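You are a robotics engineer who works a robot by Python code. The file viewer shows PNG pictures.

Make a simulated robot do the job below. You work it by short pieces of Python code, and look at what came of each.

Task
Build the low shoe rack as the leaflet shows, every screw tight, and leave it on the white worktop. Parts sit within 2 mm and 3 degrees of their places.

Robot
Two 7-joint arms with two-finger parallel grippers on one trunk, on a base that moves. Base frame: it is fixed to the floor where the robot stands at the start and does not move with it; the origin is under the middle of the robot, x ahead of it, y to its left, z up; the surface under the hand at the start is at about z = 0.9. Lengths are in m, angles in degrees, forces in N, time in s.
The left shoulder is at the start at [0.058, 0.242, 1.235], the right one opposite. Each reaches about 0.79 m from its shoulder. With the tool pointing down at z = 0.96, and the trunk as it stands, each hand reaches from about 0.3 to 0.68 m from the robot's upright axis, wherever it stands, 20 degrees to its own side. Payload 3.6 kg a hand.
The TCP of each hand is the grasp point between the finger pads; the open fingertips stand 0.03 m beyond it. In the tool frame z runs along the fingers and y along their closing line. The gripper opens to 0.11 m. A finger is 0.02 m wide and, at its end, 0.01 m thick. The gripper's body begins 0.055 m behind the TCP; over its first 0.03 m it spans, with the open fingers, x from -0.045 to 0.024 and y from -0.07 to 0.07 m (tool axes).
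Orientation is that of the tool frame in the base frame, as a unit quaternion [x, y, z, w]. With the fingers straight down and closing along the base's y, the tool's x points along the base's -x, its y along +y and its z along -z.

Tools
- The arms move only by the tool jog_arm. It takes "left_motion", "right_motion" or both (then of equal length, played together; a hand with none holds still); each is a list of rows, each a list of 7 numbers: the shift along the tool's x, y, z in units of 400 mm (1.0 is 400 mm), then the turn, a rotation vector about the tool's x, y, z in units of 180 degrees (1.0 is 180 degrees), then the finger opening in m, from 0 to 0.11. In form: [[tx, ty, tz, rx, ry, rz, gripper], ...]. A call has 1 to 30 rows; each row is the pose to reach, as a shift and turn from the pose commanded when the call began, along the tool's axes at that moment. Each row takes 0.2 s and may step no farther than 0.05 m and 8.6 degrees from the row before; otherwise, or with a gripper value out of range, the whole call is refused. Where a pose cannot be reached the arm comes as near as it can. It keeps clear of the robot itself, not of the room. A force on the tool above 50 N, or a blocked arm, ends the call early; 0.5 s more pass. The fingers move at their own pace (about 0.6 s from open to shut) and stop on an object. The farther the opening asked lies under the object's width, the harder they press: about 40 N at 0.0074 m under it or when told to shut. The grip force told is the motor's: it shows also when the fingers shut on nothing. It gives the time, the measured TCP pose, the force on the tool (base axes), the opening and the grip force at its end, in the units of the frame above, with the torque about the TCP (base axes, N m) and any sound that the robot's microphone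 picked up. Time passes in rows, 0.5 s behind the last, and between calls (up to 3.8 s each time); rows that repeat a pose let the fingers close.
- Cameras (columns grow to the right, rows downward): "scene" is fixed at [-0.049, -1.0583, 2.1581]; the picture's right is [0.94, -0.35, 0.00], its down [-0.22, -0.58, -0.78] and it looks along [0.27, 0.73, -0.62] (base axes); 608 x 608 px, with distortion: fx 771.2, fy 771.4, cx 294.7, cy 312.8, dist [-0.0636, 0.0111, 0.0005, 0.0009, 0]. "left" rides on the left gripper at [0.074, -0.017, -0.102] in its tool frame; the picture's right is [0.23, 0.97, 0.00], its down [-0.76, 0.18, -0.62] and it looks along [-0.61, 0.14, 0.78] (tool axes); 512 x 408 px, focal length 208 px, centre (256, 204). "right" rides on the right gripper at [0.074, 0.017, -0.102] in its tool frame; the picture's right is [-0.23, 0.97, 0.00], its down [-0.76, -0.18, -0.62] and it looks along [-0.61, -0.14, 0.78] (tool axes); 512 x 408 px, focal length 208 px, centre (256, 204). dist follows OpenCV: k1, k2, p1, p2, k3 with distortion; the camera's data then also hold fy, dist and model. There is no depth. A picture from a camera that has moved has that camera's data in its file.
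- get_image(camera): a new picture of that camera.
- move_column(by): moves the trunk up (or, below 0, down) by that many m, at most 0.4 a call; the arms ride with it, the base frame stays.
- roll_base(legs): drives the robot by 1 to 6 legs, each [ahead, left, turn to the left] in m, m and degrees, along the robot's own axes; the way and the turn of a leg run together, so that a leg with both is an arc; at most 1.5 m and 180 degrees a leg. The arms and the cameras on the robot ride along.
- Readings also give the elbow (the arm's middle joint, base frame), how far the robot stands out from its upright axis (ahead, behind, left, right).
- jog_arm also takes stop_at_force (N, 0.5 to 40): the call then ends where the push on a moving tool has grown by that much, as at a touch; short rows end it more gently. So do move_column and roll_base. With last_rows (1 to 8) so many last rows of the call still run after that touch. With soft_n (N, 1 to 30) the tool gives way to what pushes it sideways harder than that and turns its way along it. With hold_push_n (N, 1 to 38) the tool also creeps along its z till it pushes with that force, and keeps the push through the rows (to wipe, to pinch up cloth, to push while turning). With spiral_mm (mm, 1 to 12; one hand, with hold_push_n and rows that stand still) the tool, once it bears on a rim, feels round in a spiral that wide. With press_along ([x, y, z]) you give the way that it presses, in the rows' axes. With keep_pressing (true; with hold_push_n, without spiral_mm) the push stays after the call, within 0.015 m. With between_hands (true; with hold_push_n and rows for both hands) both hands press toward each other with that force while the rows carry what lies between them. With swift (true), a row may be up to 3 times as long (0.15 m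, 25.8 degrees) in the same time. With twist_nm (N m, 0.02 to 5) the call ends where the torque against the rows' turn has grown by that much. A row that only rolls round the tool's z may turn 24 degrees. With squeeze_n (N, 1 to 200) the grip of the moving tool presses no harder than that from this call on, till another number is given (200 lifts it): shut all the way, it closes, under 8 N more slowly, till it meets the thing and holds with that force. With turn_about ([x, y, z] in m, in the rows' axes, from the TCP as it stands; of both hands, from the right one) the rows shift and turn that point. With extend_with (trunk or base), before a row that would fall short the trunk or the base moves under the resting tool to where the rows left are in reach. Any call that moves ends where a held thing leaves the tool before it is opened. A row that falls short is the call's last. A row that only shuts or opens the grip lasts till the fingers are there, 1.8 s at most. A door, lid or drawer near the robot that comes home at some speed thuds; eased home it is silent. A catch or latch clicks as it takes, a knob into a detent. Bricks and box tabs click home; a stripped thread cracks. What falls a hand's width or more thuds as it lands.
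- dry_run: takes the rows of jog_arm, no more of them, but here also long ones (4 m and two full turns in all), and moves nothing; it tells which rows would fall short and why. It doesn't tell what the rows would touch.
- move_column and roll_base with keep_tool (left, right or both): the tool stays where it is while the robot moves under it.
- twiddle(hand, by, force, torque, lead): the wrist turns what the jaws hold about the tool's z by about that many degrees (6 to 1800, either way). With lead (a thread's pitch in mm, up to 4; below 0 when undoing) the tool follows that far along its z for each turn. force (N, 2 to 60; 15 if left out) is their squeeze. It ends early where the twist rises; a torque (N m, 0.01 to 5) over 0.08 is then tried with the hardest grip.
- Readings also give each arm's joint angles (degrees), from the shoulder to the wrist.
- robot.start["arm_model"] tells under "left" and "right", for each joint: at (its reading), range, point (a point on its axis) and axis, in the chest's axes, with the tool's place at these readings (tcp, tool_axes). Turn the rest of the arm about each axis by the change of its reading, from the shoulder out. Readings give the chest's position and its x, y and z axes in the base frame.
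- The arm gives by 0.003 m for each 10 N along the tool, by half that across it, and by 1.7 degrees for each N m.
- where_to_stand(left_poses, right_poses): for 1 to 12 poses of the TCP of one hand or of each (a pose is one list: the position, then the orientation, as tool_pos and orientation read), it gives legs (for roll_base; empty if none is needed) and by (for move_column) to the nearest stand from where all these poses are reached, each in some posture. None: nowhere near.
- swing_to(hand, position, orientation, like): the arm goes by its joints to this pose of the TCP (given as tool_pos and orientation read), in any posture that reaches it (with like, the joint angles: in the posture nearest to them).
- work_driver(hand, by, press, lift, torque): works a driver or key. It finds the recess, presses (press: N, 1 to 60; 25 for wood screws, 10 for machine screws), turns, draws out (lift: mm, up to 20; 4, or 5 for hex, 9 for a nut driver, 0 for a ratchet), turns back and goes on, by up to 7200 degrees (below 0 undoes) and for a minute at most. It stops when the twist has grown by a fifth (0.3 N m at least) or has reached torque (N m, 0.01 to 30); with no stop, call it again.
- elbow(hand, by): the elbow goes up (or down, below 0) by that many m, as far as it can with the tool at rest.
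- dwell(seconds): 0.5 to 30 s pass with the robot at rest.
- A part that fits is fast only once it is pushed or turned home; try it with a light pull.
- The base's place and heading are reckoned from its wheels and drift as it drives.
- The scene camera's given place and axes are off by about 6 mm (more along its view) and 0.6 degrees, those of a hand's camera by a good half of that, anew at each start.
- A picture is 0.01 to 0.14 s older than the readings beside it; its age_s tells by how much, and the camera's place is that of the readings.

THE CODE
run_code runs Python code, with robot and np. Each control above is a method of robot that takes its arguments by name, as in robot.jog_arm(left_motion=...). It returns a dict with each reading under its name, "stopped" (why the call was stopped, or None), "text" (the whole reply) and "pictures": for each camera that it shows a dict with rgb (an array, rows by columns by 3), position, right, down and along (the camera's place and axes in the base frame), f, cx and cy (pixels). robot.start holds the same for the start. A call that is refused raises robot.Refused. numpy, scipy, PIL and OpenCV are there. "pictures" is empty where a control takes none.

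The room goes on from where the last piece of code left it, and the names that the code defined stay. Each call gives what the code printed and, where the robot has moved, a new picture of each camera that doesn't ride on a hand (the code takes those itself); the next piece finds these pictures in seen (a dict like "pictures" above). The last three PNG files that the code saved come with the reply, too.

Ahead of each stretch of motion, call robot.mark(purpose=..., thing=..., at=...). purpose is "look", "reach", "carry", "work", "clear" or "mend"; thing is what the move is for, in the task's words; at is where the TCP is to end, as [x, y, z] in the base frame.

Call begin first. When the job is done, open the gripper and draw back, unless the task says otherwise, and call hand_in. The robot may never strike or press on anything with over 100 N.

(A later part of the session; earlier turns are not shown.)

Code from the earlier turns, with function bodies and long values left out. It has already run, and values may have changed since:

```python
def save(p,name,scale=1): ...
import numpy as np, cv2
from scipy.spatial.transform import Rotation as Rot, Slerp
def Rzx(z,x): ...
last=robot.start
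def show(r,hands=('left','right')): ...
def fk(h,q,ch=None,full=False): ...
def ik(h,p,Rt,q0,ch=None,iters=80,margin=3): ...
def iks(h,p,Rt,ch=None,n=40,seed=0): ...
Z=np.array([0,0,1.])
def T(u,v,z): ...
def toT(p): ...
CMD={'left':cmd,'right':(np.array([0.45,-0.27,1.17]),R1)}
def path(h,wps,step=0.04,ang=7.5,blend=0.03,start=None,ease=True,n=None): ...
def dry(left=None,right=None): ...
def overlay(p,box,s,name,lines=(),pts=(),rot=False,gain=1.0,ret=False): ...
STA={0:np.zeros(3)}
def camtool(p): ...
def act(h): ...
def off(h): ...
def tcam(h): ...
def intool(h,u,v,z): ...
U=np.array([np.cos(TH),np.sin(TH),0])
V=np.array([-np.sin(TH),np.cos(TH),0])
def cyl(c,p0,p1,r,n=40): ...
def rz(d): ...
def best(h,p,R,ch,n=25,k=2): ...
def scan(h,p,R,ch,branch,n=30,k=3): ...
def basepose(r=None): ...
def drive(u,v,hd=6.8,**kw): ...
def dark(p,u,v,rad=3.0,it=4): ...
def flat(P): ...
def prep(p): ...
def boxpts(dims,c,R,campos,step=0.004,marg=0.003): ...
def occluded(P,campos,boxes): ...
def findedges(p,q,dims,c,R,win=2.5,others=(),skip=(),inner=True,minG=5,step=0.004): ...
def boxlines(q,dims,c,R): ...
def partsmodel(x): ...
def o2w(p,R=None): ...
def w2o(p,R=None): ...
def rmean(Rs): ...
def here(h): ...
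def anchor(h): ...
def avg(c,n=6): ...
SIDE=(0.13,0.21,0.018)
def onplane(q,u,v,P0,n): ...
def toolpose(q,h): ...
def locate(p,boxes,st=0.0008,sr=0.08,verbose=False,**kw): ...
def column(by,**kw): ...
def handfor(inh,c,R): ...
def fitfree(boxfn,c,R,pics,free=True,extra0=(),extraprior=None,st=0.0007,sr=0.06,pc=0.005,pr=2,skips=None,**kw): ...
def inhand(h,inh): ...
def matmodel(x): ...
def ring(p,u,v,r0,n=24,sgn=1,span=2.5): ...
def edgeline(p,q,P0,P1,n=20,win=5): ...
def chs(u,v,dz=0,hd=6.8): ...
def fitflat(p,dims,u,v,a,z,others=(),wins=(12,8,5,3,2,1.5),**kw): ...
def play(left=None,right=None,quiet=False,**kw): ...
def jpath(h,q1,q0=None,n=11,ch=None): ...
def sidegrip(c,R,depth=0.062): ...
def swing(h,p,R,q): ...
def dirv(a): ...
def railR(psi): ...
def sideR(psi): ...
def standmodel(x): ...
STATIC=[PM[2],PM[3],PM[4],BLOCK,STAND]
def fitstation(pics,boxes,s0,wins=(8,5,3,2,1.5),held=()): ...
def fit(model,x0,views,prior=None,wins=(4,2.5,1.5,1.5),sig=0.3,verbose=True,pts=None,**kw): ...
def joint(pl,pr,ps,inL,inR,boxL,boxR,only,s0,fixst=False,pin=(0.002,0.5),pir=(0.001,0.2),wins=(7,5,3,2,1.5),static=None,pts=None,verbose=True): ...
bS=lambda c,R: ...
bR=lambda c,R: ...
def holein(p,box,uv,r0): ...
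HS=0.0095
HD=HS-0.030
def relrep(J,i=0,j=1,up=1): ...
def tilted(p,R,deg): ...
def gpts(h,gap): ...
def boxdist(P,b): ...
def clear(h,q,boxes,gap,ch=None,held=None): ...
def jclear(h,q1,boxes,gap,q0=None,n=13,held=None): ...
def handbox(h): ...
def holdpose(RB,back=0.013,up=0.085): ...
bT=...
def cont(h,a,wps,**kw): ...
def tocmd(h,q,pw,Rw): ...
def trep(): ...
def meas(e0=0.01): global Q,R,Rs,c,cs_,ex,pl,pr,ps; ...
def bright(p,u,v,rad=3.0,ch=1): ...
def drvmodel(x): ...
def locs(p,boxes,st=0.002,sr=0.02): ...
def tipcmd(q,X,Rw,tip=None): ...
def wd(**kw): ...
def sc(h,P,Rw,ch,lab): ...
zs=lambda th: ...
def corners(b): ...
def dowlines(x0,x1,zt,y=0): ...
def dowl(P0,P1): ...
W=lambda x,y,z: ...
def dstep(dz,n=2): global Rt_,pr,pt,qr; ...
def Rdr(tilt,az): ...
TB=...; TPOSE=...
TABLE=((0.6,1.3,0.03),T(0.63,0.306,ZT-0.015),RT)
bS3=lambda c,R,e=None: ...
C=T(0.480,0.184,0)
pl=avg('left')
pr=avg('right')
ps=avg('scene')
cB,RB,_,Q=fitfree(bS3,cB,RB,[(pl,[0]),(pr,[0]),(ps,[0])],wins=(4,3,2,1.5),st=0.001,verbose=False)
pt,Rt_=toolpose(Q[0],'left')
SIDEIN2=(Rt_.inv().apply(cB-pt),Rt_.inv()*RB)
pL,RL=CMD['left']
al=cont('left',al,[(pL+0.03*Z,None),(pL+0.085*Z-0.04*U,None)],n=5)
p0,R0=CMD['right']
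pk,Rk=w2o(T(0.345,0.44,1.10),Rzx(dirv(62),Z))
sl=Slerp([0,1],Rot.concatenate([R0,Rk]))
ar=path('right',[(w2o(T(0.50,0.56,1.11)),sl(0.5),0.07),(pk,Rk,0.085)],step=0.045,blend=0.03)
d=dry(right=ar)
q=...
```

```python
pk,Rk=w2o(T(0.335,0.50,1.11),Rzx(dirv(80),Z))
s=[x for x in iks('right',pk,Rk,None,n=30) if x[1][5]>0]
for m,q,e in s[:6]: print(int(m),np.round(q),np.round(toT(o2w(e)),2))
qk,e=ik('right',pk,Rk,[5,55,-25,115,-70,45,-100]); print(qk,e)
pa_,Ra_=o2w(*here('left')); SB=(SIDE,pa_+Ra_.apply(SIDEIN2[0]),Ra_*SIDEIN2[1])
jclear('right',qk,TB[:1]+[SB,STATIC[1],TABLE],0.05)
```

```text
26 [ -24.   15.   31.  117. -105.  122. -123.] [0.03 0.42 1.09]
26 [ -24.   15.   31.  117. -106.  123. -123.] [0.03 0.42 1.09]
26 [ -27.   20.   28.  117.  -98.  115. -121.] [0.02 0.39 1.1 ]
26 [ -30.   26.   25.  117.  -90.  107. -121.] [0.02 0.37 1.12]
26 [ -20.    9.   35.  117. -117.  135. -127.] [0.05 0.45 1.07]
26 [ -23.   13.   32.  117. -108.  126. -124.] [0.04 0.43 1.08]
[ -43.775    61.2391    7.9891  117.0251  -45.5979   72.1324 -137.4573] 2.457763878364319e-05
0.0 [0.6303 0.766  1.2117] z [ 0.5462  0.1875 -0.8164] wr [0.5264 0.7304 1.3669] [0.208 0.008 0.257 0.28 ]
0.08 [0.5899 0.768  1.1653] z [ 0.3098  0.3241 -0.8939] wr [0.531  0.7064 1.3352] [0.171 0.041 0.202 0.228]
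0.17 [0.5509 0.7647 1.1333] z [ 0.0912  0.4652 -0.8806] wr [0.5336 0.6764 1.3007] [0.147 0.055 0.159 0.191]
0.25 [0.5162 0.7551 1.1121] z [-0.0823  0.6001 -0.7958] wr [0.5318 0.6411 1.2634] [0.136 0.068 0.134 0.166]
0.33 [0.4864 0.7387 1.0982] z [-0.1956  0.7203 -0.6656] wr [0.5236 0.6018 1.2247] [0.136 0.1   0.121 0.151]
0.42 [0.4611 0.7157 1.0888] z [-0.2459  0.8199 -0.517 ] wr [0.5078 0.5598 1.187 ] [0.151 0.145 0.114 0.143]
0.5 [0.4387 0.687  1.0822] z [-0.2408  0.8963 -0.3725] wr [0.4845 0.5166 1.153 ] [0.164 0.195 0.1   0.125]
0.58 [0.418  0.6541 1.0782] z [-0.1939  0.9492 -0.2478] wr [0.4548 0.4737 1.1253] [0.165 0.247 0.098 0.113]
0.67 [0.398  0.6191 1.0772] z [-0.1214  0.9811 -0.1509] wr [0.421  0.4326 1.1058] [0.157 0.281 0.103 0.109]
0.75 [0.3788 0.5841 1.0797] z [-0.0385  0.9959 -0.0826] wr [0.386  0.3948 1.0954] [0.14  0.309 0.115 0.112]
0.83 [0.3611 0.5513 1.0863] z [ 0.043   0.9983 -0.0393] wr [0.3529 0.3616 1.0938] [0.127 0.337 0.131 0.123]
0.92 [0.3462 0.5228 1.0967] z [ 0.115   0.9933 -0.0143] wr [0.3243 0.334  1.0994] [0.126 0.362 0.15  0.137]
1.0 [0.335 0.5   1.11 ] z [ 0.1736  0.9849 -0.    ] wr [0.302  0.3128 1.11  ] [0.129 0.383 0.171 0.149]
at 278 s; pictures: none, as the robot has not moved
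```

```python
def jrows(h,q1,g0,g1,bump=None,step=0.045,ang=8.0):
    q0=np.array(last[h+'_joint angles']); ts=np.linspace(0,1,13)[1:]
    x0,R0_=fk(h,q0); p0,R0=CMD[h]; off=p0-x0; offR=R0*Rot.from_matrix(R0_).inv(); W_=[]
    for t in ts:
        x,Rm=fk(h,q0+(np.array(q1)-q0)*t); W_.append((x+off*(1-t)+(bump(t) if bump else 0),Rot.from_rotvec(offR.as_rotvec()*(1-t))*Rot.from_matrix(Rm),g0+(g1-g0)*t))
    return path(h,W_,step=step,ang=ang,blend=0.02)
qk,e=ik('right',pk,Rk,[20,70,-45,117,-45,40,-110],iters=40); print(qk,e)
ar=jrows('right',qk,0.05,0.085,bump=lambda t:-0.075*V*np.interp(t,[0,0.12,0.35,1],[0,0.7,1,0])+0.02*Z*np.sin(np.pi*t))
d=dry(right=ar); print(len(ar))
q=last['right_joint angles']
for i,(p_,R_,g) in enumerate(ar):
    q,e=ik('right',p_,R_,q)
    print(np.round(toT(o2w(p_)),3),np.round(q),round(e,4),np.round(clear('right',q,TB[:1]+[SB,STATIC[1],TABLE],g),3),np.round(toT(o2w(fk('right',q,None,True)[2][3])),2))
```

```text
[ -39.9753   85.5656  -12.9266  116.9778  -13.4807   66.1942 -165.5725] 0.00018037972895982739
every row is in reach
20
[0.622 0.754 1.198] [  92.   20.  -92.   99. -142.   84.   39.] 0.0 [0.19  0.02  0.241 0.265] [0.44 0.44 1.37]
[0.604 0.732 1.176] [  89.   25.  -91.  101. -134.   81.   32.] 0.0001 [0.16  0.047 0.216 0.24 ] [0.44 0.41 1.35]
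[0.586 0.711 1.154] [  86.   30.  -90.  103. -127.   79.   23.] 0.0001 [0.135 0.073 0.19  0.216] [0.43 0.38 1.34]
[0.565 0.694 1.137] [  83.   34.  -89.  104. -119.   76.   15.] 0.0001 [0.113 0.103 0.166 0.196] [0.41 0.36 1.32]
[0.545 0.677 1.121] [  80.   38.  -88.  104. -111.   75.    5.] 0.0001 [0.097 0.13  0.145 0.177] [0.4  0.34 1.31]
[0.523 0.663 1.109] [  76.   43.  -86.  105. -104.   73.   -5.] 0.0001 [0.086 0.148 0.13  0.162] [0.38 0.32 1.3 ]
[0.501 0.649 1.098] [ 72.  46. -85. 105. -96.  72. -16.] 0.0001 [0.083 0.165 0.117 0.149] [0.36 0.31 1.29]
[0.479 0.632 1.091] [ 67.  51. -83. 106. -88.  71. -27.] 0.0001 [0.086 0.192 0.11  0.14 ] [0.34 0.29 1.28]
[0.458 0.617 1.085] [ 62.  55. -82. 106. -80.  72. -40.] 0.0001 [0.09  0.218 0.11  0.133] [0.32 0.28 1.27]
[0.437 0.605 1.082] [ 57.  58. -79. 106. -73.  72. -52.] 0.0001 [0.094 0.245 0.113 0.13 ] [0.3  0.26 1.26]
[0.417 0.592 1.081] [ 51.  62. -77. 107. -65.  72. -64.] 0.0001 [0.096 0.274 0.109 0.128] [0.28 0.25 1.26]
[0.399 0.579 1.081] [ 45.  65. -75. 107. -58.  72. -76.] 0.0001 [0.098 0.302 0.111 0.12 ] [0.25 0.24 1.26]
[0.382 0.564 1.084] [ 39.  69. -73. 108. -51.  72. -90.] 0.0001 [0.099 0.327 0.117 0.117] [0.23 0.23 1.26]
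[0.367 0.548 1.087] [  32.   73.  -71.  109.  -43.   72. -103.] 0.0001 [0.098 0.339 0.124 0.118] [0.21 0.22 1.27]
[0.355 0.533 1.092] [  27.   77.  -69.  110.  -36.   72. -117.] 0.0001 [0.098 0.35  0.134 0.122] [0.19 0.22 1.28]
[0.345 0.519 1.097] [  22.   81.  -68.  112.  -29.   72. -130.] 0.0001 [0.1   0.361 0.145 0.129] [0.18 0.21 1.3 ]
[0.339 0.509 1.102] [  18.   84.  -68.  113.  -22.   71. -143.] 0.0001 [0.107 0.369 0.154 0.138] [0.17 0.21 1.31]
[0.335 0.502 1.107] [  15.   87.  -68.  115.  -16.   70. -155.] 0.0 [0.116 0.374 0.162 0.146] [0.16 0.2  1.32]
[0.335 0.5   1.109] [  14.   88.  -68.  116.  -11.   68. -166.] 0.0 [0.125 0.375 0.168 0.148] [0.16 0.2  1.33]
[0.335 0.5   1.11 ] [ -25.   88.  -30.  117.  -11.   67. -169.] 0.0 [0.129 0.375 0.171 0.149] [0.15 0.2  1.33]
at 278 s; pictures: scene
```

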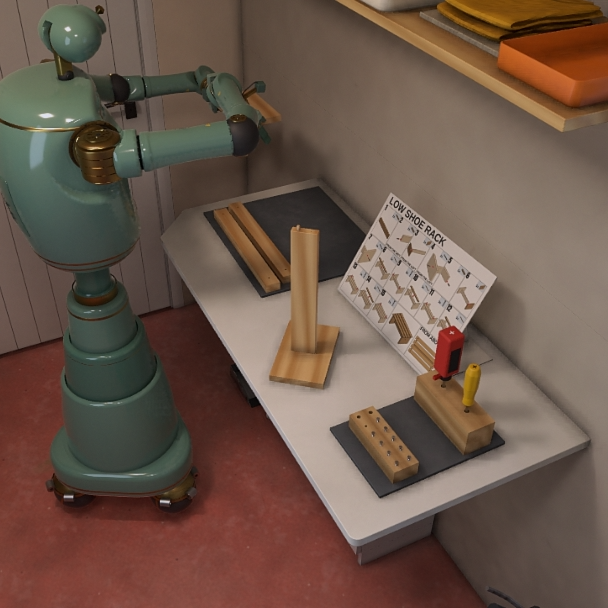

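```python
for P,a_ in ((T(0.35,0.56,1.08),50),(T(0.35,0.56,1.05),55),(T(0.35,0.62,1.08),60),(T(0.35,0.60,1.10),70),(T(0.35,0.5,1.08),50)):
    pk,Rk=w2o(P,Rzx(dirv(a_),Z)); s=iks('right',pk,Rk,None,n=30)
    s=[x for x in s if x[1][1]>25]
    print(toT(P),a_,' | '.join('%d %s'%(m,np.round(q).astype(int)) for m,q,e in s[:1]+s[len(s)//2:len(s)//2+1]+s[-1:]))
    sl=Slerp([0,1],Rot.concatenate([R0,Rk])); 
    ar=path('right',[(w2o(T(0.575,0.69,1.14)),rz(22)*sl(0.2),0.06),(w2o(T(0.46,0.62,1.085)),rz(25)*sl(0.6),0.07),(pk,Rk,0.085)],step=0.045,ang=8,blend=0.03)
    dry(right=ar); q=last['right_joint angles']; mn=[]
    for p_,R_,g in ar:
        q,e=ik('right',p_,R_,q); mn.append(np.r_[clear('right',q,TB[:1]+[SB,STATIC[1],TABLE],g),-e])
    print('   ',len(ar),np.round(q),np.round(np.min(mn,0),3))
```

```text
[0.35 0.56 1.08] 50 15 [  32   78 -104  128   48   56  134] | 7 [-37  67 -25 128  24  35 165] | 3 [167 104 126 128  40  45 146]
every row is in reach
    12 [ -41.   63.  -19.  128. -148.  -32.   10.] [ 0.083  0.018  0.13   0.132 -0.   ]
[0.35 0.56 1.05] 55 23 [  31   75 -103  120   39   56  143] | 7 [-18  71 -46 120  22  43 164] | 3 [167 108 128 120  25  44 161]
every row is in reach
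    12 [   9.   75.  -78.  120. -120.  -50.   -3.] [ 0.083  0.018  0.12   0.1   -0.   ]
[0.35 0.62 1.08] 60 15 [  46   69 -116  129   52   48  135] | 8 [ -19   63  -39  129 -156  -25   14] | 4 [ -24   60  -33  129    0   24 -167]
every row is in reach
    12 [  36.   71. -104.  129. -108.  -44.  -19.] [ 0.083  0.018  0.124  0.125 -0.   ]
[0.35 0.6  1.1 ] 70 16 [ -34   48   -8  128  -57   45 -119] | 8 [  73   72 -138  128 -117  -49   -1] | 3 [ 38  77 -98 128  25  40 169]
every row is in reach
    13 [ -22.   67.  -29.  128.  -16.   34. -150.] [ 0.084  0.017  0.125  0.14  -0.   ]
[0.35 0.5  1.08] 50 21 [ 16  86 -87 123  34  61 149] | 6 [ -55   62    0  123 -158  -43   32] | 3 [ -55   61    1  123 -161  -43   34]
every row is in reach
    12 [ -37.   82.  -31.  123. -121.  -56.    6.] [ 0.083  0.019  0.128  0.132 -0.   ]
at 278 s; pictures: scene
```

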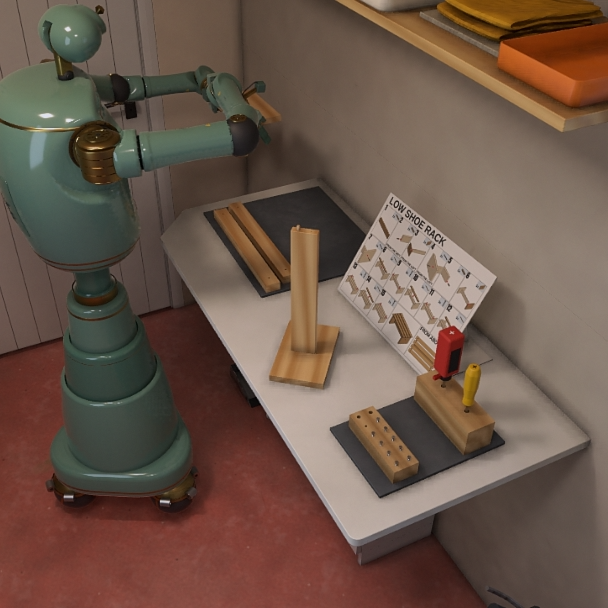

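```python
pk,Rk=w2o(T(0.35,0.56,1.065),Rzx(dirv(55),Z)); sl=Slerp([0,1],Rot.concatenate([R0,Rk]))
ar=path('right',[(w2o(T(0.575,0.69,1.14)),rz(22)*sl(0.2),0.05),(w2o(T(0.46,0.62,1.085)),rz(25)*sl(0.6),0.05),(pk,Rk,0.05)],step=0.045,ang=8,blend=0.03)
pL,RL=CMD['left']
al=[(pL,RL,0.0)]*3; al=cont('left',al,[(pL+0.085*Z-0.025*U,None)],n=8)
d=dry(left=al,right=ar); assert 'every row' in d['text']
r=play(left=al,right=ar)
q=last['right_joint angles']; x,Rm,pts,_=fk('right',q,None,True); G=o2w(x+gpts('right',0.05)@Rm.T); print('right max u',(G@U).max(),'elbow',toT(o2w(pts[3])))
pa_,Ra_=o2w(*here('left')); SB=(SIDE,pa_+Ra_.apply(SIDEIN2[0]),Ra_*SIDEIN2[1]); print('side',toT(SB[1]))
if (G@U).max()<0.415 and r['stopped'] is None:
    r=drive(0.105,0.215,6.8)
    s0=STA[2].copy(); ST=4; STA[4]=s0; anchor('left'); anchor('right')
    pl=avg('left'); pr=avg('right'); ps=avg('scene'); save(pl,'l.png',2); save(pr,'r.png',2)
```

```text
every row is in reach
t 281.7 stopped: None
  left [0.4999 1.0614 1.2965] [0.704 0.049 0.048 0.706] F [0.5, 0.2, -2.3] M [0.19, 0.1, -0.05] gap 0.018 40.9 q [55.7, 49.8, -42.2, 74.7, -56.4, 91.2, -16.2]
  right [0.2851 0.5995 1.0652] [ 0.607  0.365  0.604 -0.364] F [-0.2, -0.2, 0.0] M [0.0, -0.02, 0.01] gap 0.0495 0.0 q [21.2, 77.3, -91.1, 123.4, -115.2, -51.6, -6.1]
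  | left joints allow a turn about the tool's z of: [160.0, -200.0]
  | right joints allow a turn about the tool's z of: [180.0, -170.0]
left cmd [0.4984 1.0621 1.2981] meas-cmd [ 1.5099 -0.6704 -1.6406] [-0.1673  0.0699  0.0628]
right cmd [0.2862 0.598  1.065 ] meas-cmd [-1.0738  1.4726  0.2   ] [-0.1945  0.167   0.2863]
right max u 0.3943707245153658 elbow [0.1716 0.2154 1.2768]
side [0.6471 0.9213 1.2988]
t 285.9 stopped: None
  left [0.5534 0.5318 1.297 ] [0.704 0.052 0.052 0.706] F [0.1, -0.5, -3.1] M [0.22, 0.05, 0.0] gap 0.018 39.6 q [55.7, 49.8, -42.2, 74.8, -56.4, 91.1, -16.1]
  right [0.3439 0.0662 1.0647] [ 0.605  0.368  0.603 -0.367] F [0.5, -0.8, -0.6] M [-0.04, 0.02, 0.01] gap 0.0495 0.1 q [21.2, 77.3, -91.1, 123.5, -115.2, -51.6, -6.1]
base [0.1112 0.2192 0.    ] 7.3 [0.0928, 0.2312, 1.3682] [0.991, 0.1291, -0.0345]
left cmd [0.5561 0.5356 1.2981] meas-cmd [-2.7239 -3.8259 -1.1406] [-0.1617 -0.0119  0.0288]
right cmd [0.3488 0.0694 1.065 ] meas-cmd [-4.8786 -3.186  -0.3   ] [-0.1533  0.0966  0.2283]
at 286 s; pictures: scene, l.png, r.png
```

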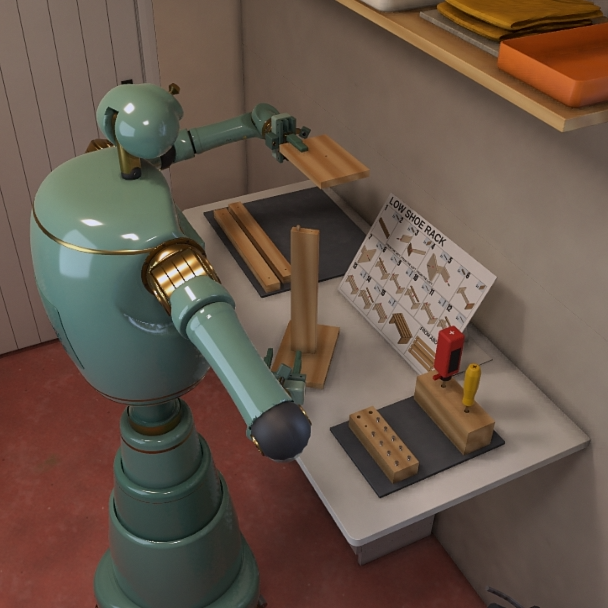

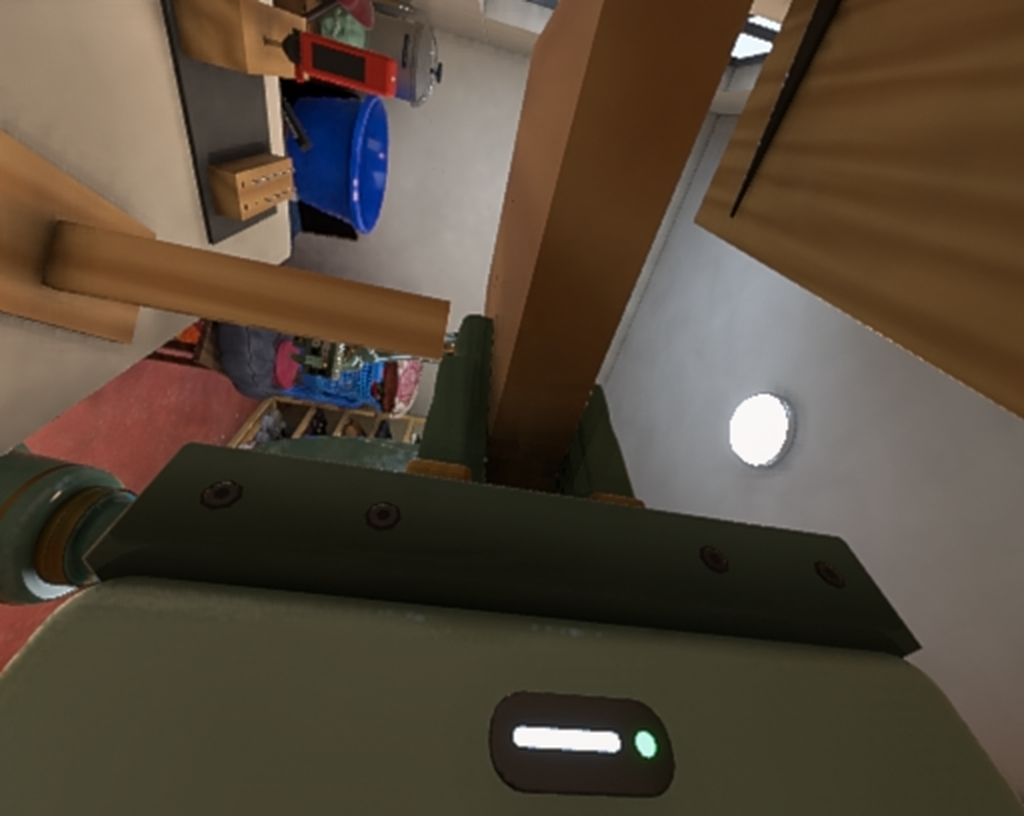

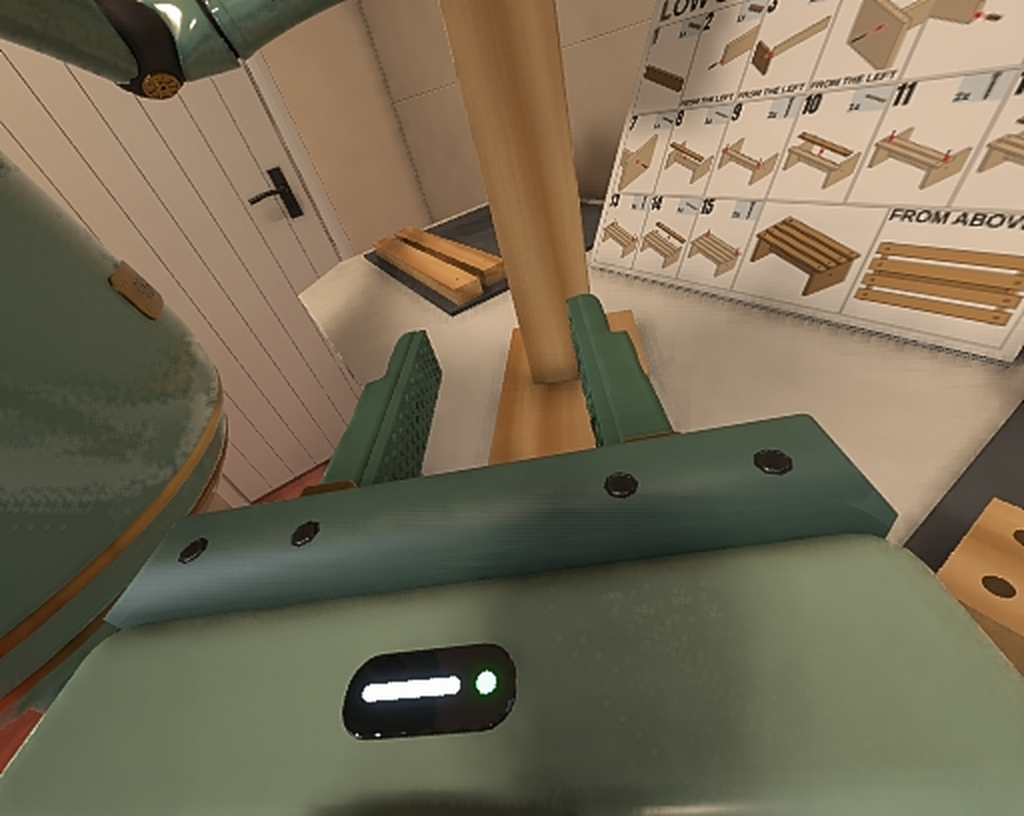

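```python
STAT2=STATIC[1:]
STA[4]=fitstation([(pl,[2,3,4,5]),(pr,[0,1,4,5])],STAT2+TB,s0,wins=(10,7,5,3,2,1.5))
print('base world',toT(o2w(basepose()[0])))
J=joint(pl,pr,ps,SIDEIN2,None,bS,None,([0,3,4,5,6],[1,2,5,6],[0,5,6]),STA[4],static=STAT2+TB,wins=(6,4,3,2,1.5))
STA[4]=J['st']; SIDEIN2=J['inL']; print(SIDEIN2[0]*1000,SIDEIN2[1].as_matrix())
overlay(pl,(0,0,512,408),2,'l.png',lines=[l for b in J['B'] for l in boxlines(J['Q'][0],*b)])
c,R,ex=TPOSE
print('side A yaw',np.degrees(np.arctan2(*toT(TB[1][2].apply([1,0,0]))[1::-1])),'rail',np.degrees(np.arctan2(*toT(R.apply([1,0,0]))[1::-1])))
```

```text
view 0 box 2 e2:12:-0.27 e3:15:+0.18 e5:35:+0.16 e6:43:+0.48 e7:38:+0.02 e9:9:+0.22 e10:6:-0.26 e11:9:+0.34
  view 0 box 3 e1:6:-0.54 e2:4:-0.40 e5:36:-0.11 e7:23:-0.31 e9:18:-0.10
  view 0 box 4 e3:6:-0.35 e7:85:+0.01 e8:1:-1.06 e9:4:-0.65 e10:4:+0.06
  view 0 box 5 e2:12:+0.15 e6:39:+0.36 e9:4:+0.08
  view 1 box 0 e0:7:-0.43 e1:8:-0.06 e3:9:+0.10 e4:104:-0.03 e5:89:+0.00 e7:101:+0.10 e8:3:+0.26 e9:6:+0.08 e10:6:+0.36
  view 1 box 1 e0:8:+0.28 e1:8:-0.04 e3:10:-0.08 e4:4:-0.28 e5:104:+0.03 e7:100:+0.01 e8:6:+0.24 e9:3:-0.27
  view 1 box 4 e2:10:+0.41 e4:63:+0.30
  view 1 box 5 e0:7:-0.10 e4:49:+0.12 e6:26:-0.08
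station [-5.2864 -0.5905] -0.06328282172363883 sd [0.883  1.0252] 0.06628408986734584 pn [[0.0, 0.2, -0.2], [-0.0, -0.2, -0.4]]
base world [0.1062 0.2191 0.    ]
  view 0 box 0 e0:32:-0.03 e2:18:-0.12 e3:16:+0.00 e4:11:+0.02 e6:27:+0.04
  view 0 box 3 e2:12:-0.26 e3:15:+0.21 e5:36:+0.15 e6:43:+0.46 e7:39:+0.02 e9:9:+0.21 e10:6:-0.24 e11:9:+0.28
  view 0 box 4 e1:6:-0.50 e2:3:+0.11 e5:35:-0.01 e7:22:-0.18 e9:18:-0.25
  view 0 box 5 e3:6:-0.44 e7:85:+0.22 e9:4:-0.65 e10:4:+0.45
  view 0 box 6 e2:12:+0.12 e6:39:+0.32 e9:4:-0.00
  view 1 box 1 e0:7:-0.41 e1:8:-0.03 e3:9:+0.16 e4:104:-0.00 e5:89:+0.02 e7:102:+0.11 e8:3:+0.29 e9:6:+0.19 e10:6:+0.40
  view 1 box 2 e0:8:+0.31 e1:8:-0.00 e3:10:-0.00 e4:4:-0.27 e5:104:+0.03 e7:100:+0.00 e8:6:+0.28 e9:3:-0.17
  view 1 box 5 e2:10:+0.34 e4:63:+0.33
  view 1 box 6 e0:7:-0.12 e4:49:+0.14 e6:26:-0.03
  view 2 box 0 e0:32:+0.11 e1:32:-0.02 e3:16:-0.36 e4:40:+0.11 e5:26:-0.44 e7:51:+0.34 e8:3:-0.07 e10:4:+0.63
  view 2 box 5 e0:15:-0.31 e1:13:+0.07 e2:9:+0.11 e4:79:+0.21 e8:4:+0.22 e10:4:+0.06 e11:4:+1.19
  view 2 box 6 e0:14:+0.02 e2:10:-0.10 e3:10:-0.12 e4:33:+0.09 e10:4:+0.20 e11:4:+1.01
station [-5.6692 -1.6018] -0.010347122143553695 sd [0.8616 0.9801]
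  pnL [-0.3  -0.1  -1.09] [0.08 0.02 0.08] sd [0.8  0.83 0.51] [0.05 0.05 0.05]
  pnR [ 0.3   0.09 -0.4 ] [-0.09 -0.02 -0.1 ] sd [0.8  0.83 0.61] [0.04 0.06 0.05]
  pnS [-0.66 -0.44 -0.05] [0.   0.01 0.  ] sd [0.68 1.06 0.87] [0.02 0.02 0.02]
  dL [-1.35 -1.42  0.53] [ 0.87  0.55 -0.04] sd [0.47 0.09 0.38] [0.05 0.22 0.12]
  dR [0. 0. 0.] [0. 0. 0.] sd [1. 1. 1.] [0.2 0.2 0.2]
[26.4187  0.2424 74.2644] [[ 0.9997  0.0237  0.0004]
 [-0.0004  0.001   1.    ]
 [ 0.0237 -0.9997  0.001 ]]
side A yaw -40.14329799378517 rail -40.96051107995567
at 286 s; pictures: l.png
```

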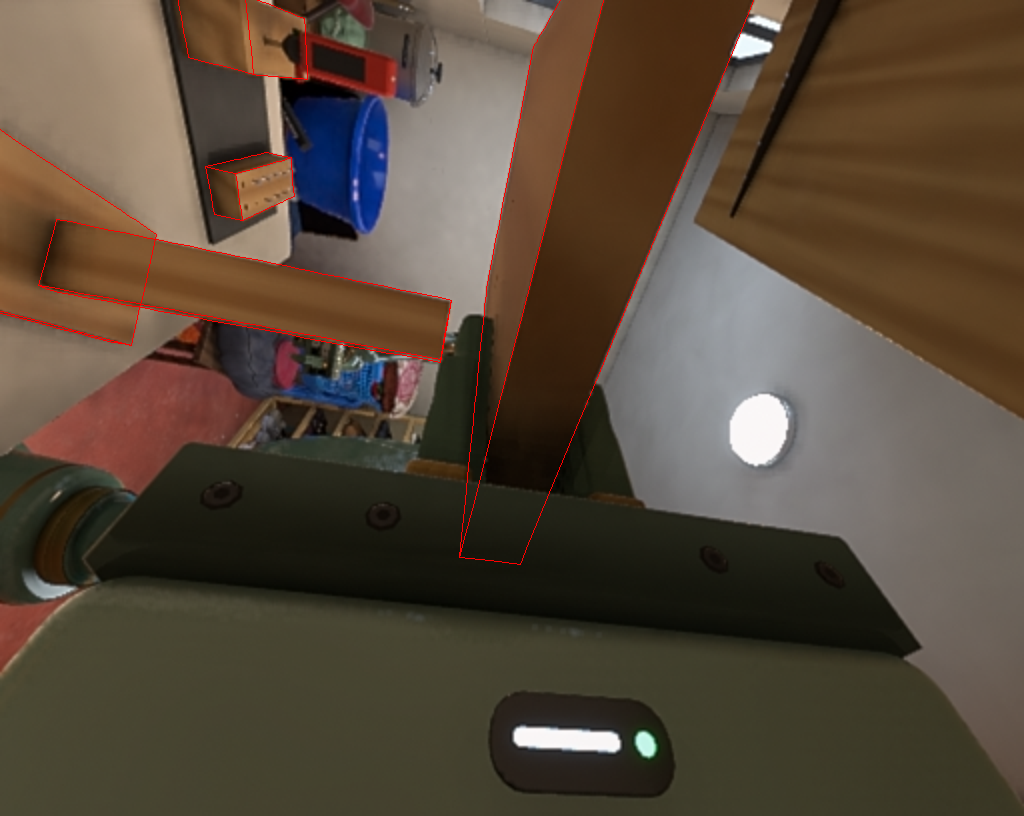

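```python
psiA=-40.15; psiR=-40.95
DH=c+R.apply([-0.015,-0.1715,0]); nR=dirv(psiR+90)
RBt=sideR(psiA); cBt=DH-RBt.apply([HD,0,-0.009])
pLt,RLt=tocmd('left',J['Q'][0],*handfor(SIDEIN2,cBt+0.017*Z,RBt))
gR=np.r_[c[:2],1.146]-0.016*nR
pRt,RRt=tocmd('right',J['Q'][1],gR,Rzx(nR,Z))
ar=path('right',[(pRt-0.06*nR,RRt,0.085),(pRt,RRt,0.085)],step=0.035,blend=0.02)
al=path('left',[(pLt+0.008*Z+0.02*nR,RLt),(pLt,RLt)],step=0.035,blend=0.015)
print(len(al),len(ar)); d=dry(left=al,right=ar)
q=last['right_joint angles']
for p_,R_,g in ar:
    q,e=ik('right',p_,R_,q); print(np.round(q),round(e,4),np.round(clear('right',q,TB,g),3))
# can the right hand later yaw the frame from this grip?
Cc=w2o(np.r_[c[:2],1.146])
ay=list(ar)
for th in np.linspace(7,98,14): ay.append((Cc+rz(th).apply(pRt-Cc),rz(th)*RRt,0.0))
dry(right=ay)
```

```text
8 8
every row is in reach
[  22.   76.  -90.  125. -112.  -48.  -10.] 0.0 [0.153 0.157]
[  23.   74.  -87.  129. -106.  -43.  -18.] 0.0001 [0.127 0.165]
[ 24.  72. -84. 132. -97. -38. -28.] 0.0 [0.102 0.169]
[ 24.  68. -80. 134. -85. -34. -40.] 0.0 [0.076 0.172]
[ 26.  64. -77. 136. -70. -32. -55.] 0.0 [0.051 0.179]
[ 29.  59. -77. 135. -58. -32. -65.] 0.0002 [0.025 0.183]
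[ 33.  53. -78. 131. -50. -33. -71.] 0.0 [0.011 0.177]
[ 35.  51. -79. 130. -47. -33. -73.] 0.0 [0.012 0.174]
every row is in reach
at 286 s; pictures: scene
```

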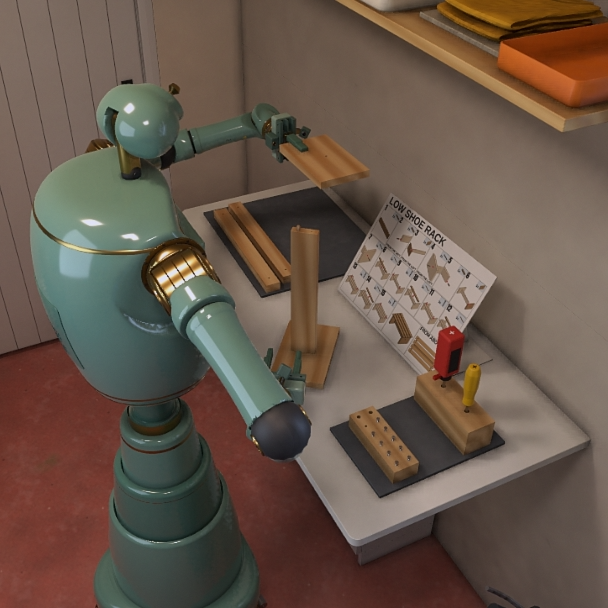

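```python
robot.mark(purpose='carry',thing='second side',at=[float(x) for x in pLt-0.017*Z])
r=play(left=al,right=ar)
pl=avg('left'); pr=avg('right'); ps=avg('scene')
J=joint(pl,pr,ps,SIDEIN2,None,bS,None,([0,3,4,5,6],[1,2,5,6],[0,5,6]),STA[4],fixst=True,pin=(0.001,0.2),static=STAT2+TB,wins=(6,4,3,2,1.5))
pt,Rt_=toolpose(J['Q'][1],'right'); print('rail in right tool',Rt_.inv().apply(c-pt)*1000,np.degrees((Rt_*Rzx(nR,Z).inv()).as_rotvec()))
relrep(J,0,5,up=-1)
overlay(pl,(0,0,512,408),2,'l.png',lines=[l for b in J['B'] for l in boxlines(J['Q'][0],*b)])
overlay(pr,(0,0,512,408),2,'r.png',lines=[l for b in J['B'][1:] for l in boxlines(J['Q'][1],*b)])
```

```text
t 288.5 stopped: None
  left [0.4825 0.3164 1.2849] [ 0.679 -0.196 -0.195  0.68 ] F [-0.3, -0.2, -2.4] M [0.17, -0.02, 0.02] gap 0.018 39.8 q [63.9, 24.3, -57.2, 75.8, -64.7, 107.5, -22.8]
  right [0.4498 0.2296 1.1479] [ 0.625  0.333  0.624 -0.33 ] F [-0.5, 0.2, 0.0] M [0.0, -0.01, -0.02] gap 0.0844 0.1 q [35.5, 51.0, -79.0, 130.5, -45.7, -33.8, -74.4]
  | left joints allow a turn about the tool's z of: [150.0, -240.0]
  | right joints allow a turn about the tool's z of: [360.0, -150.0]
left cmd [0.4824 0.3152 1.2876] meas-cmd [ 0.1104  1.221  -2.7202] [ 0.0099 -0.0084 -0.0467]
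right cmd [0.4506 0.2284 1.1462] meas-cmd [-0.8027  1.1618  1.6973] [-0.3104 -0.0593 -0.0221]
  view 0 box 0 e0:6:-0.03 e2:17:-0.07 e3:8:-0.01 e6:28:+0.03
  view 0 box 5 e5:6:-1.21 e6:27:+0.08 e7:11:-0.32 e10:4:+0.94
  view 1 box 1 e0:7:+0.22 e1:7:-0.14 e3:9:-0.00 e4:25:+0.11 e7:47:+0.08 e8:3:+1.03 e9:6:-0.00
  view 1 box 2 e3:10:+0.35 e4:18:+0.92 e5:14:-0.20 e7:47:-0.18 e9:6:+0.52
  view 1 box 5 e4:27:+0.08 e6:30:+0.05
  view 2 box 0 e0:32:+0.21 e1:29:+0.02 e3:14:-0.25 e5:52:-0.20 e6:31:+0.31 e8:3:-0.65 e10:2:-0.72 e11:3:+1.04
  view 2 box 5 e2:3:-0.13 e4:20:-0.17 e11:4:+1.20
  view 2 box 6 e0:14:-0.03 e10:4:+0.10
station [-5.6541 -1.6041] -0.011142747915012852 sd [0.0992 0.0993]
  pnL [ 0.24  0.78 -0.35] [-0.    0.02  0.01] sd [0.54 0.65 0.63] [0.06 0.07 0.07]
  pnR [ 1.28 -1.02 -1.03] [-0.06 -0.04 -0.11] sd [0.19 0.3  0.66] [0.05 0.06 0.04]
  pnS [-0.96 -0.34 -0.15] [0. 0. 0.] sd [0.73 1.12 1.03] [0.02 0.02 0.02]
  dL [ 0.89  0.   -0.54] [0.   0.18 0.09] sd [0.32 0.13 0.37] [0.05 0.15 0.13]
  dR [0. 0. 0.] [0. 0. 0.] sd [1. 1. 1.] [0.2 0.2 0.2]
rail in right tool [-57.7766   1.4549  17.5217] [-0.2448 -0.2266  0.0159]
dowel base - hole (side axes, mm) [ -1.9525  -2.3674 -16.7429] rail axis tilt [ 0.317  -0.0629] yaw -0.8750608644832595
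rail axis in world [ 0.1063 -0.1476] side normal [-0.0957  0.1046]
at 289 s; pictures: scene, l.png, r.png
```

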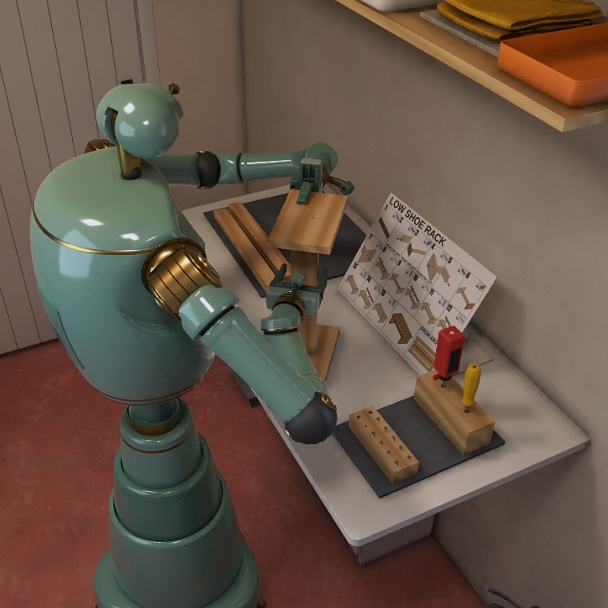

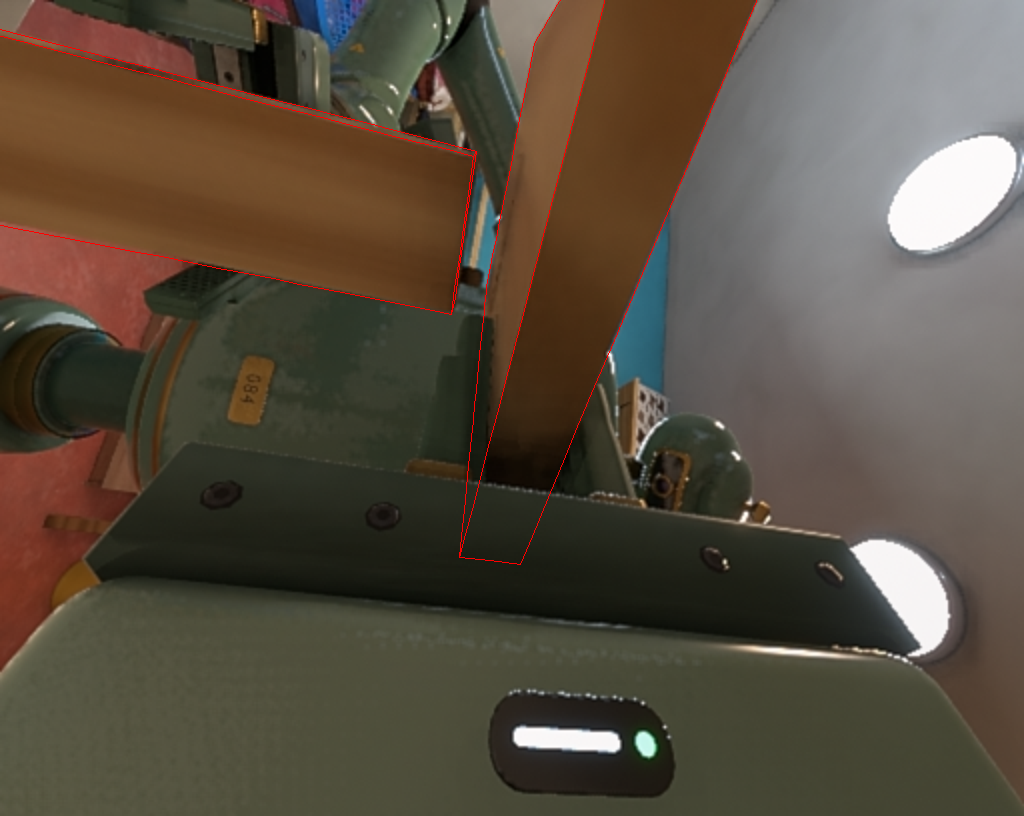

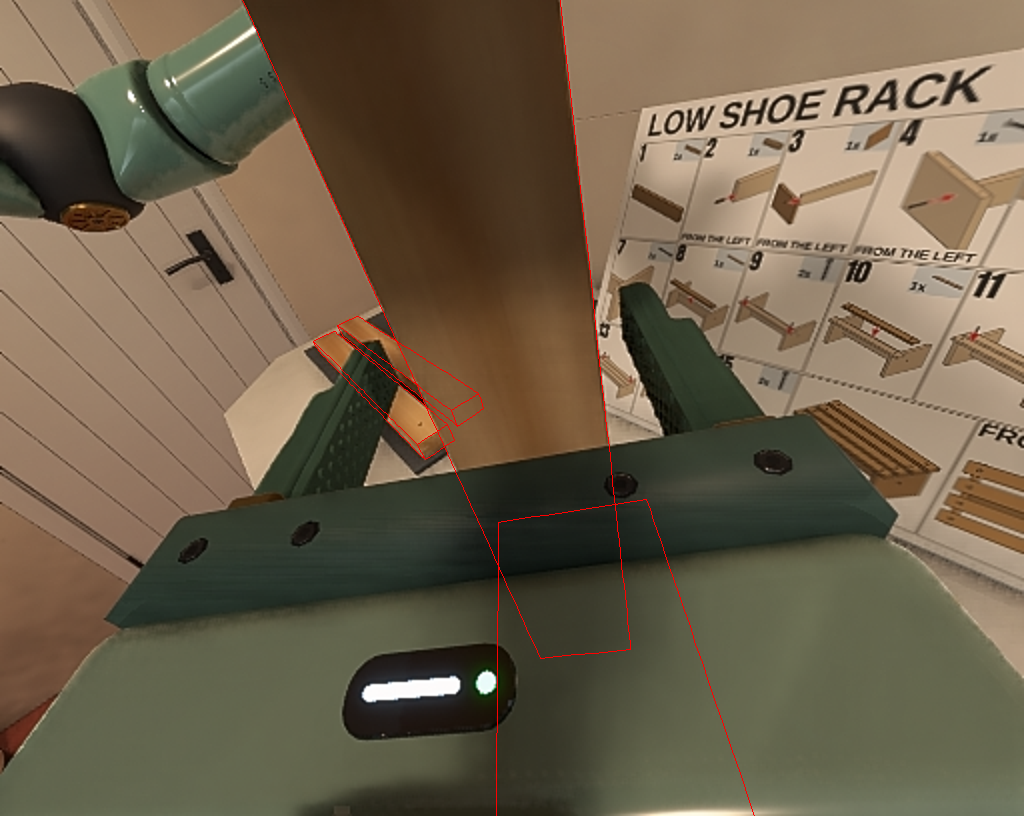

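```python
d,yw=relrep(J,0,5,up=-1); SIDEIN2=J['inL']
gy=Rt_.inv().apply(c+R.apply([0,-0.056,0])-pt)[1]; print(gy)
p0,R0=CMD['right']; p1=p0+R0.apply([0,gy*0.9,0])
pL,RL=CMD['left']; pL1=pL+np.r_[d[:2],-0.0035]
r=play(right=[(p1,R0,0.072),(p1,R0,0.064),(p1,R0,0.0),(p1,R0,0.0)],left=path('left',[(pL1,None)],n=3))
pl=avg('left',10); pr=avg('right'); ps=avg('scene')
bTe=lambda c_,R_: bT(c_,R_,ex)
pt,Rt_=toolpose(J['Q'][1],'right'); RIN2=(Rt_.inv().apply(c-pt)*[1,0,1],Rt_.inv()*R)
J=joint(pl,pr,ps,SIDEIN2,RIN2,bS,bTe,([0,1,2],[1,3,4],[0,1,2]),STA[4],fixst=True,pin=(0.001,0.2),pir=(0.001,0.3),static=STAT2,wins=(6,4,3,2,1.5))
d,yw=relrep(J,0,1,up=-1)
_,c_,R_=J['B'][1]; dw=c_+R_.apply([-0.015,-0.1715,0]); _,cs_,Rs=J['B'][0]; hh=cs_+Rs.apply([HD,0,-0.009]); hs=cs_+Rs.apply([HS,0,-0.009])
overlay(pl,(205,65,275,170),10,'a.png',lines=cyl(J['Q'][0],dw,dw+0.01*Z,0.004)+cyl(J['Q'][0],hh,hh+1e-5*Z,0.004)[:1]+cyl(J['Q'][0],hs,hs+1e-5*Z,0.0022)[:1],gain=2.0)
overlay(pl,(205,65,275,170),10,'b.png',gain=2.0)
```

```text
dowel base - hole (side axes, mm) [ -1.9525  -2.3674 -16.7429] rail axis tilt [ 0.317  -0.0629] yaw -0.8750608644832595
rail axis in world [ 0.1063 -0.1476] side normal [-0.0957  0.1046]
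0.0019455230236976307
t 289.8 stopped: None
  left [0.479  0.3162 1.2827] [ 0.679 -0.196 -0.195  0.68 ] F [-0.6, -0.2, -2.0] M [0.16, -0.06, -0.02] gap 0.018 39.3 q [63.0, 25.0, -57.1, 77.5, -64.5, 106.4, -22.2]
  right [0.452  0.2279 1.1475] [ 0.624  0.334  0.624 -0.33 ] F [0.1, 2.2, 2.8] M [0.08, -0.01, 0.05] gap 0.0597 40.2 q [35.4, 51.1, -78.6, 130.0, -46.4, -33.1, -73.9]
  | left joints allow a turn about the tool's z of: [150.0, -240.0]
  | right joints allow a turn about the tool's z of: [360.0, -150.0]
left cmd [0.4795 0.3142 1.2841] meas-cmd [-0.4895  1.9555 -1.4202] [ 0.0099 -0.0084 -0.0467]
right cmd [0.4521 0.2275 1.1462] meas-cmd [-0.0533  0.4424  1.2987] [-0.3441 -0.169   0.0875]
  view 0 box 0 e0:6:+0.02 e2:17:-0.08 e3:7:-0.02 e6:28:-0.01
  view 0 box 1 e5:15:-0.97 e6:16:+0.02
  view 1 box 1 e4:21:+0.00 e6:21:-0.03
  view 1 box 3 e0:6:+0.20 e1:6:-0.08 e3:10:-0.09 e4:5:+0.06 e7:49:+0.08 e8:3:+0.77 e9:6:+0.02
  view 1 box 4 e3:10:+0.11 e4:36:+1.17 e5:13:-0.21 e7:37:-0.10 e9:4:-0.05
  view 2 box 0 e0:30:+0.13 e1:27:-0.13 e3:13:-0.10 e5:50:-0.18 e6:29:+0.48 e8:2:-0.07 e10:4:-0.64 e11:4:+0.92
  view 2 box 1 e4:12:-0.07 e11:3:+1.16
  view 2 box 2 e0:14:+0.03 e10:4:-0.06
station [-5.6524 -1.6057] -0.01078425518949802 sd [0.0994 0.0997]
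  pnL [ 0.43  0.95 -0.46] [0.01 0.02 0.01] sd [0.61 0.74 0.81] [0.06 0.07 0.07]
  pnR [ 1.25 -1.34 -0.27] [-0.03 -0.04 -0.05] sd [0.51 0.65 0.71] [0.05 0.06 0.04]
  pnS [-0.25 -0.78  0.37] [-0. -0. -0.] sd [0.81 1.21 1.08] [0.02 0.02 0.02]
  dL [0.15 0.   0.03] [-0.02  0.13  0.04] sd [0.33 0.14 0.38] [0.05 0.15 0.14]
  dR [ 0.3  -0.33 -0.39] [ 0.12  0.07 -0.18] sd [0.88 0.16 0.37] [0.24 0.18 0.09]
dowel base - hole (side axes, mm) [  2.4355   0.1919 -13.3295] rail axis tilt [ 0.1778 -0.0845] yaw -0.8224722098566524
rail axis in world [-0.0202 -0.025 ] side normal [-0.1023  0.1538]
at 290 s; pictures: scene, a.png, b.png
```

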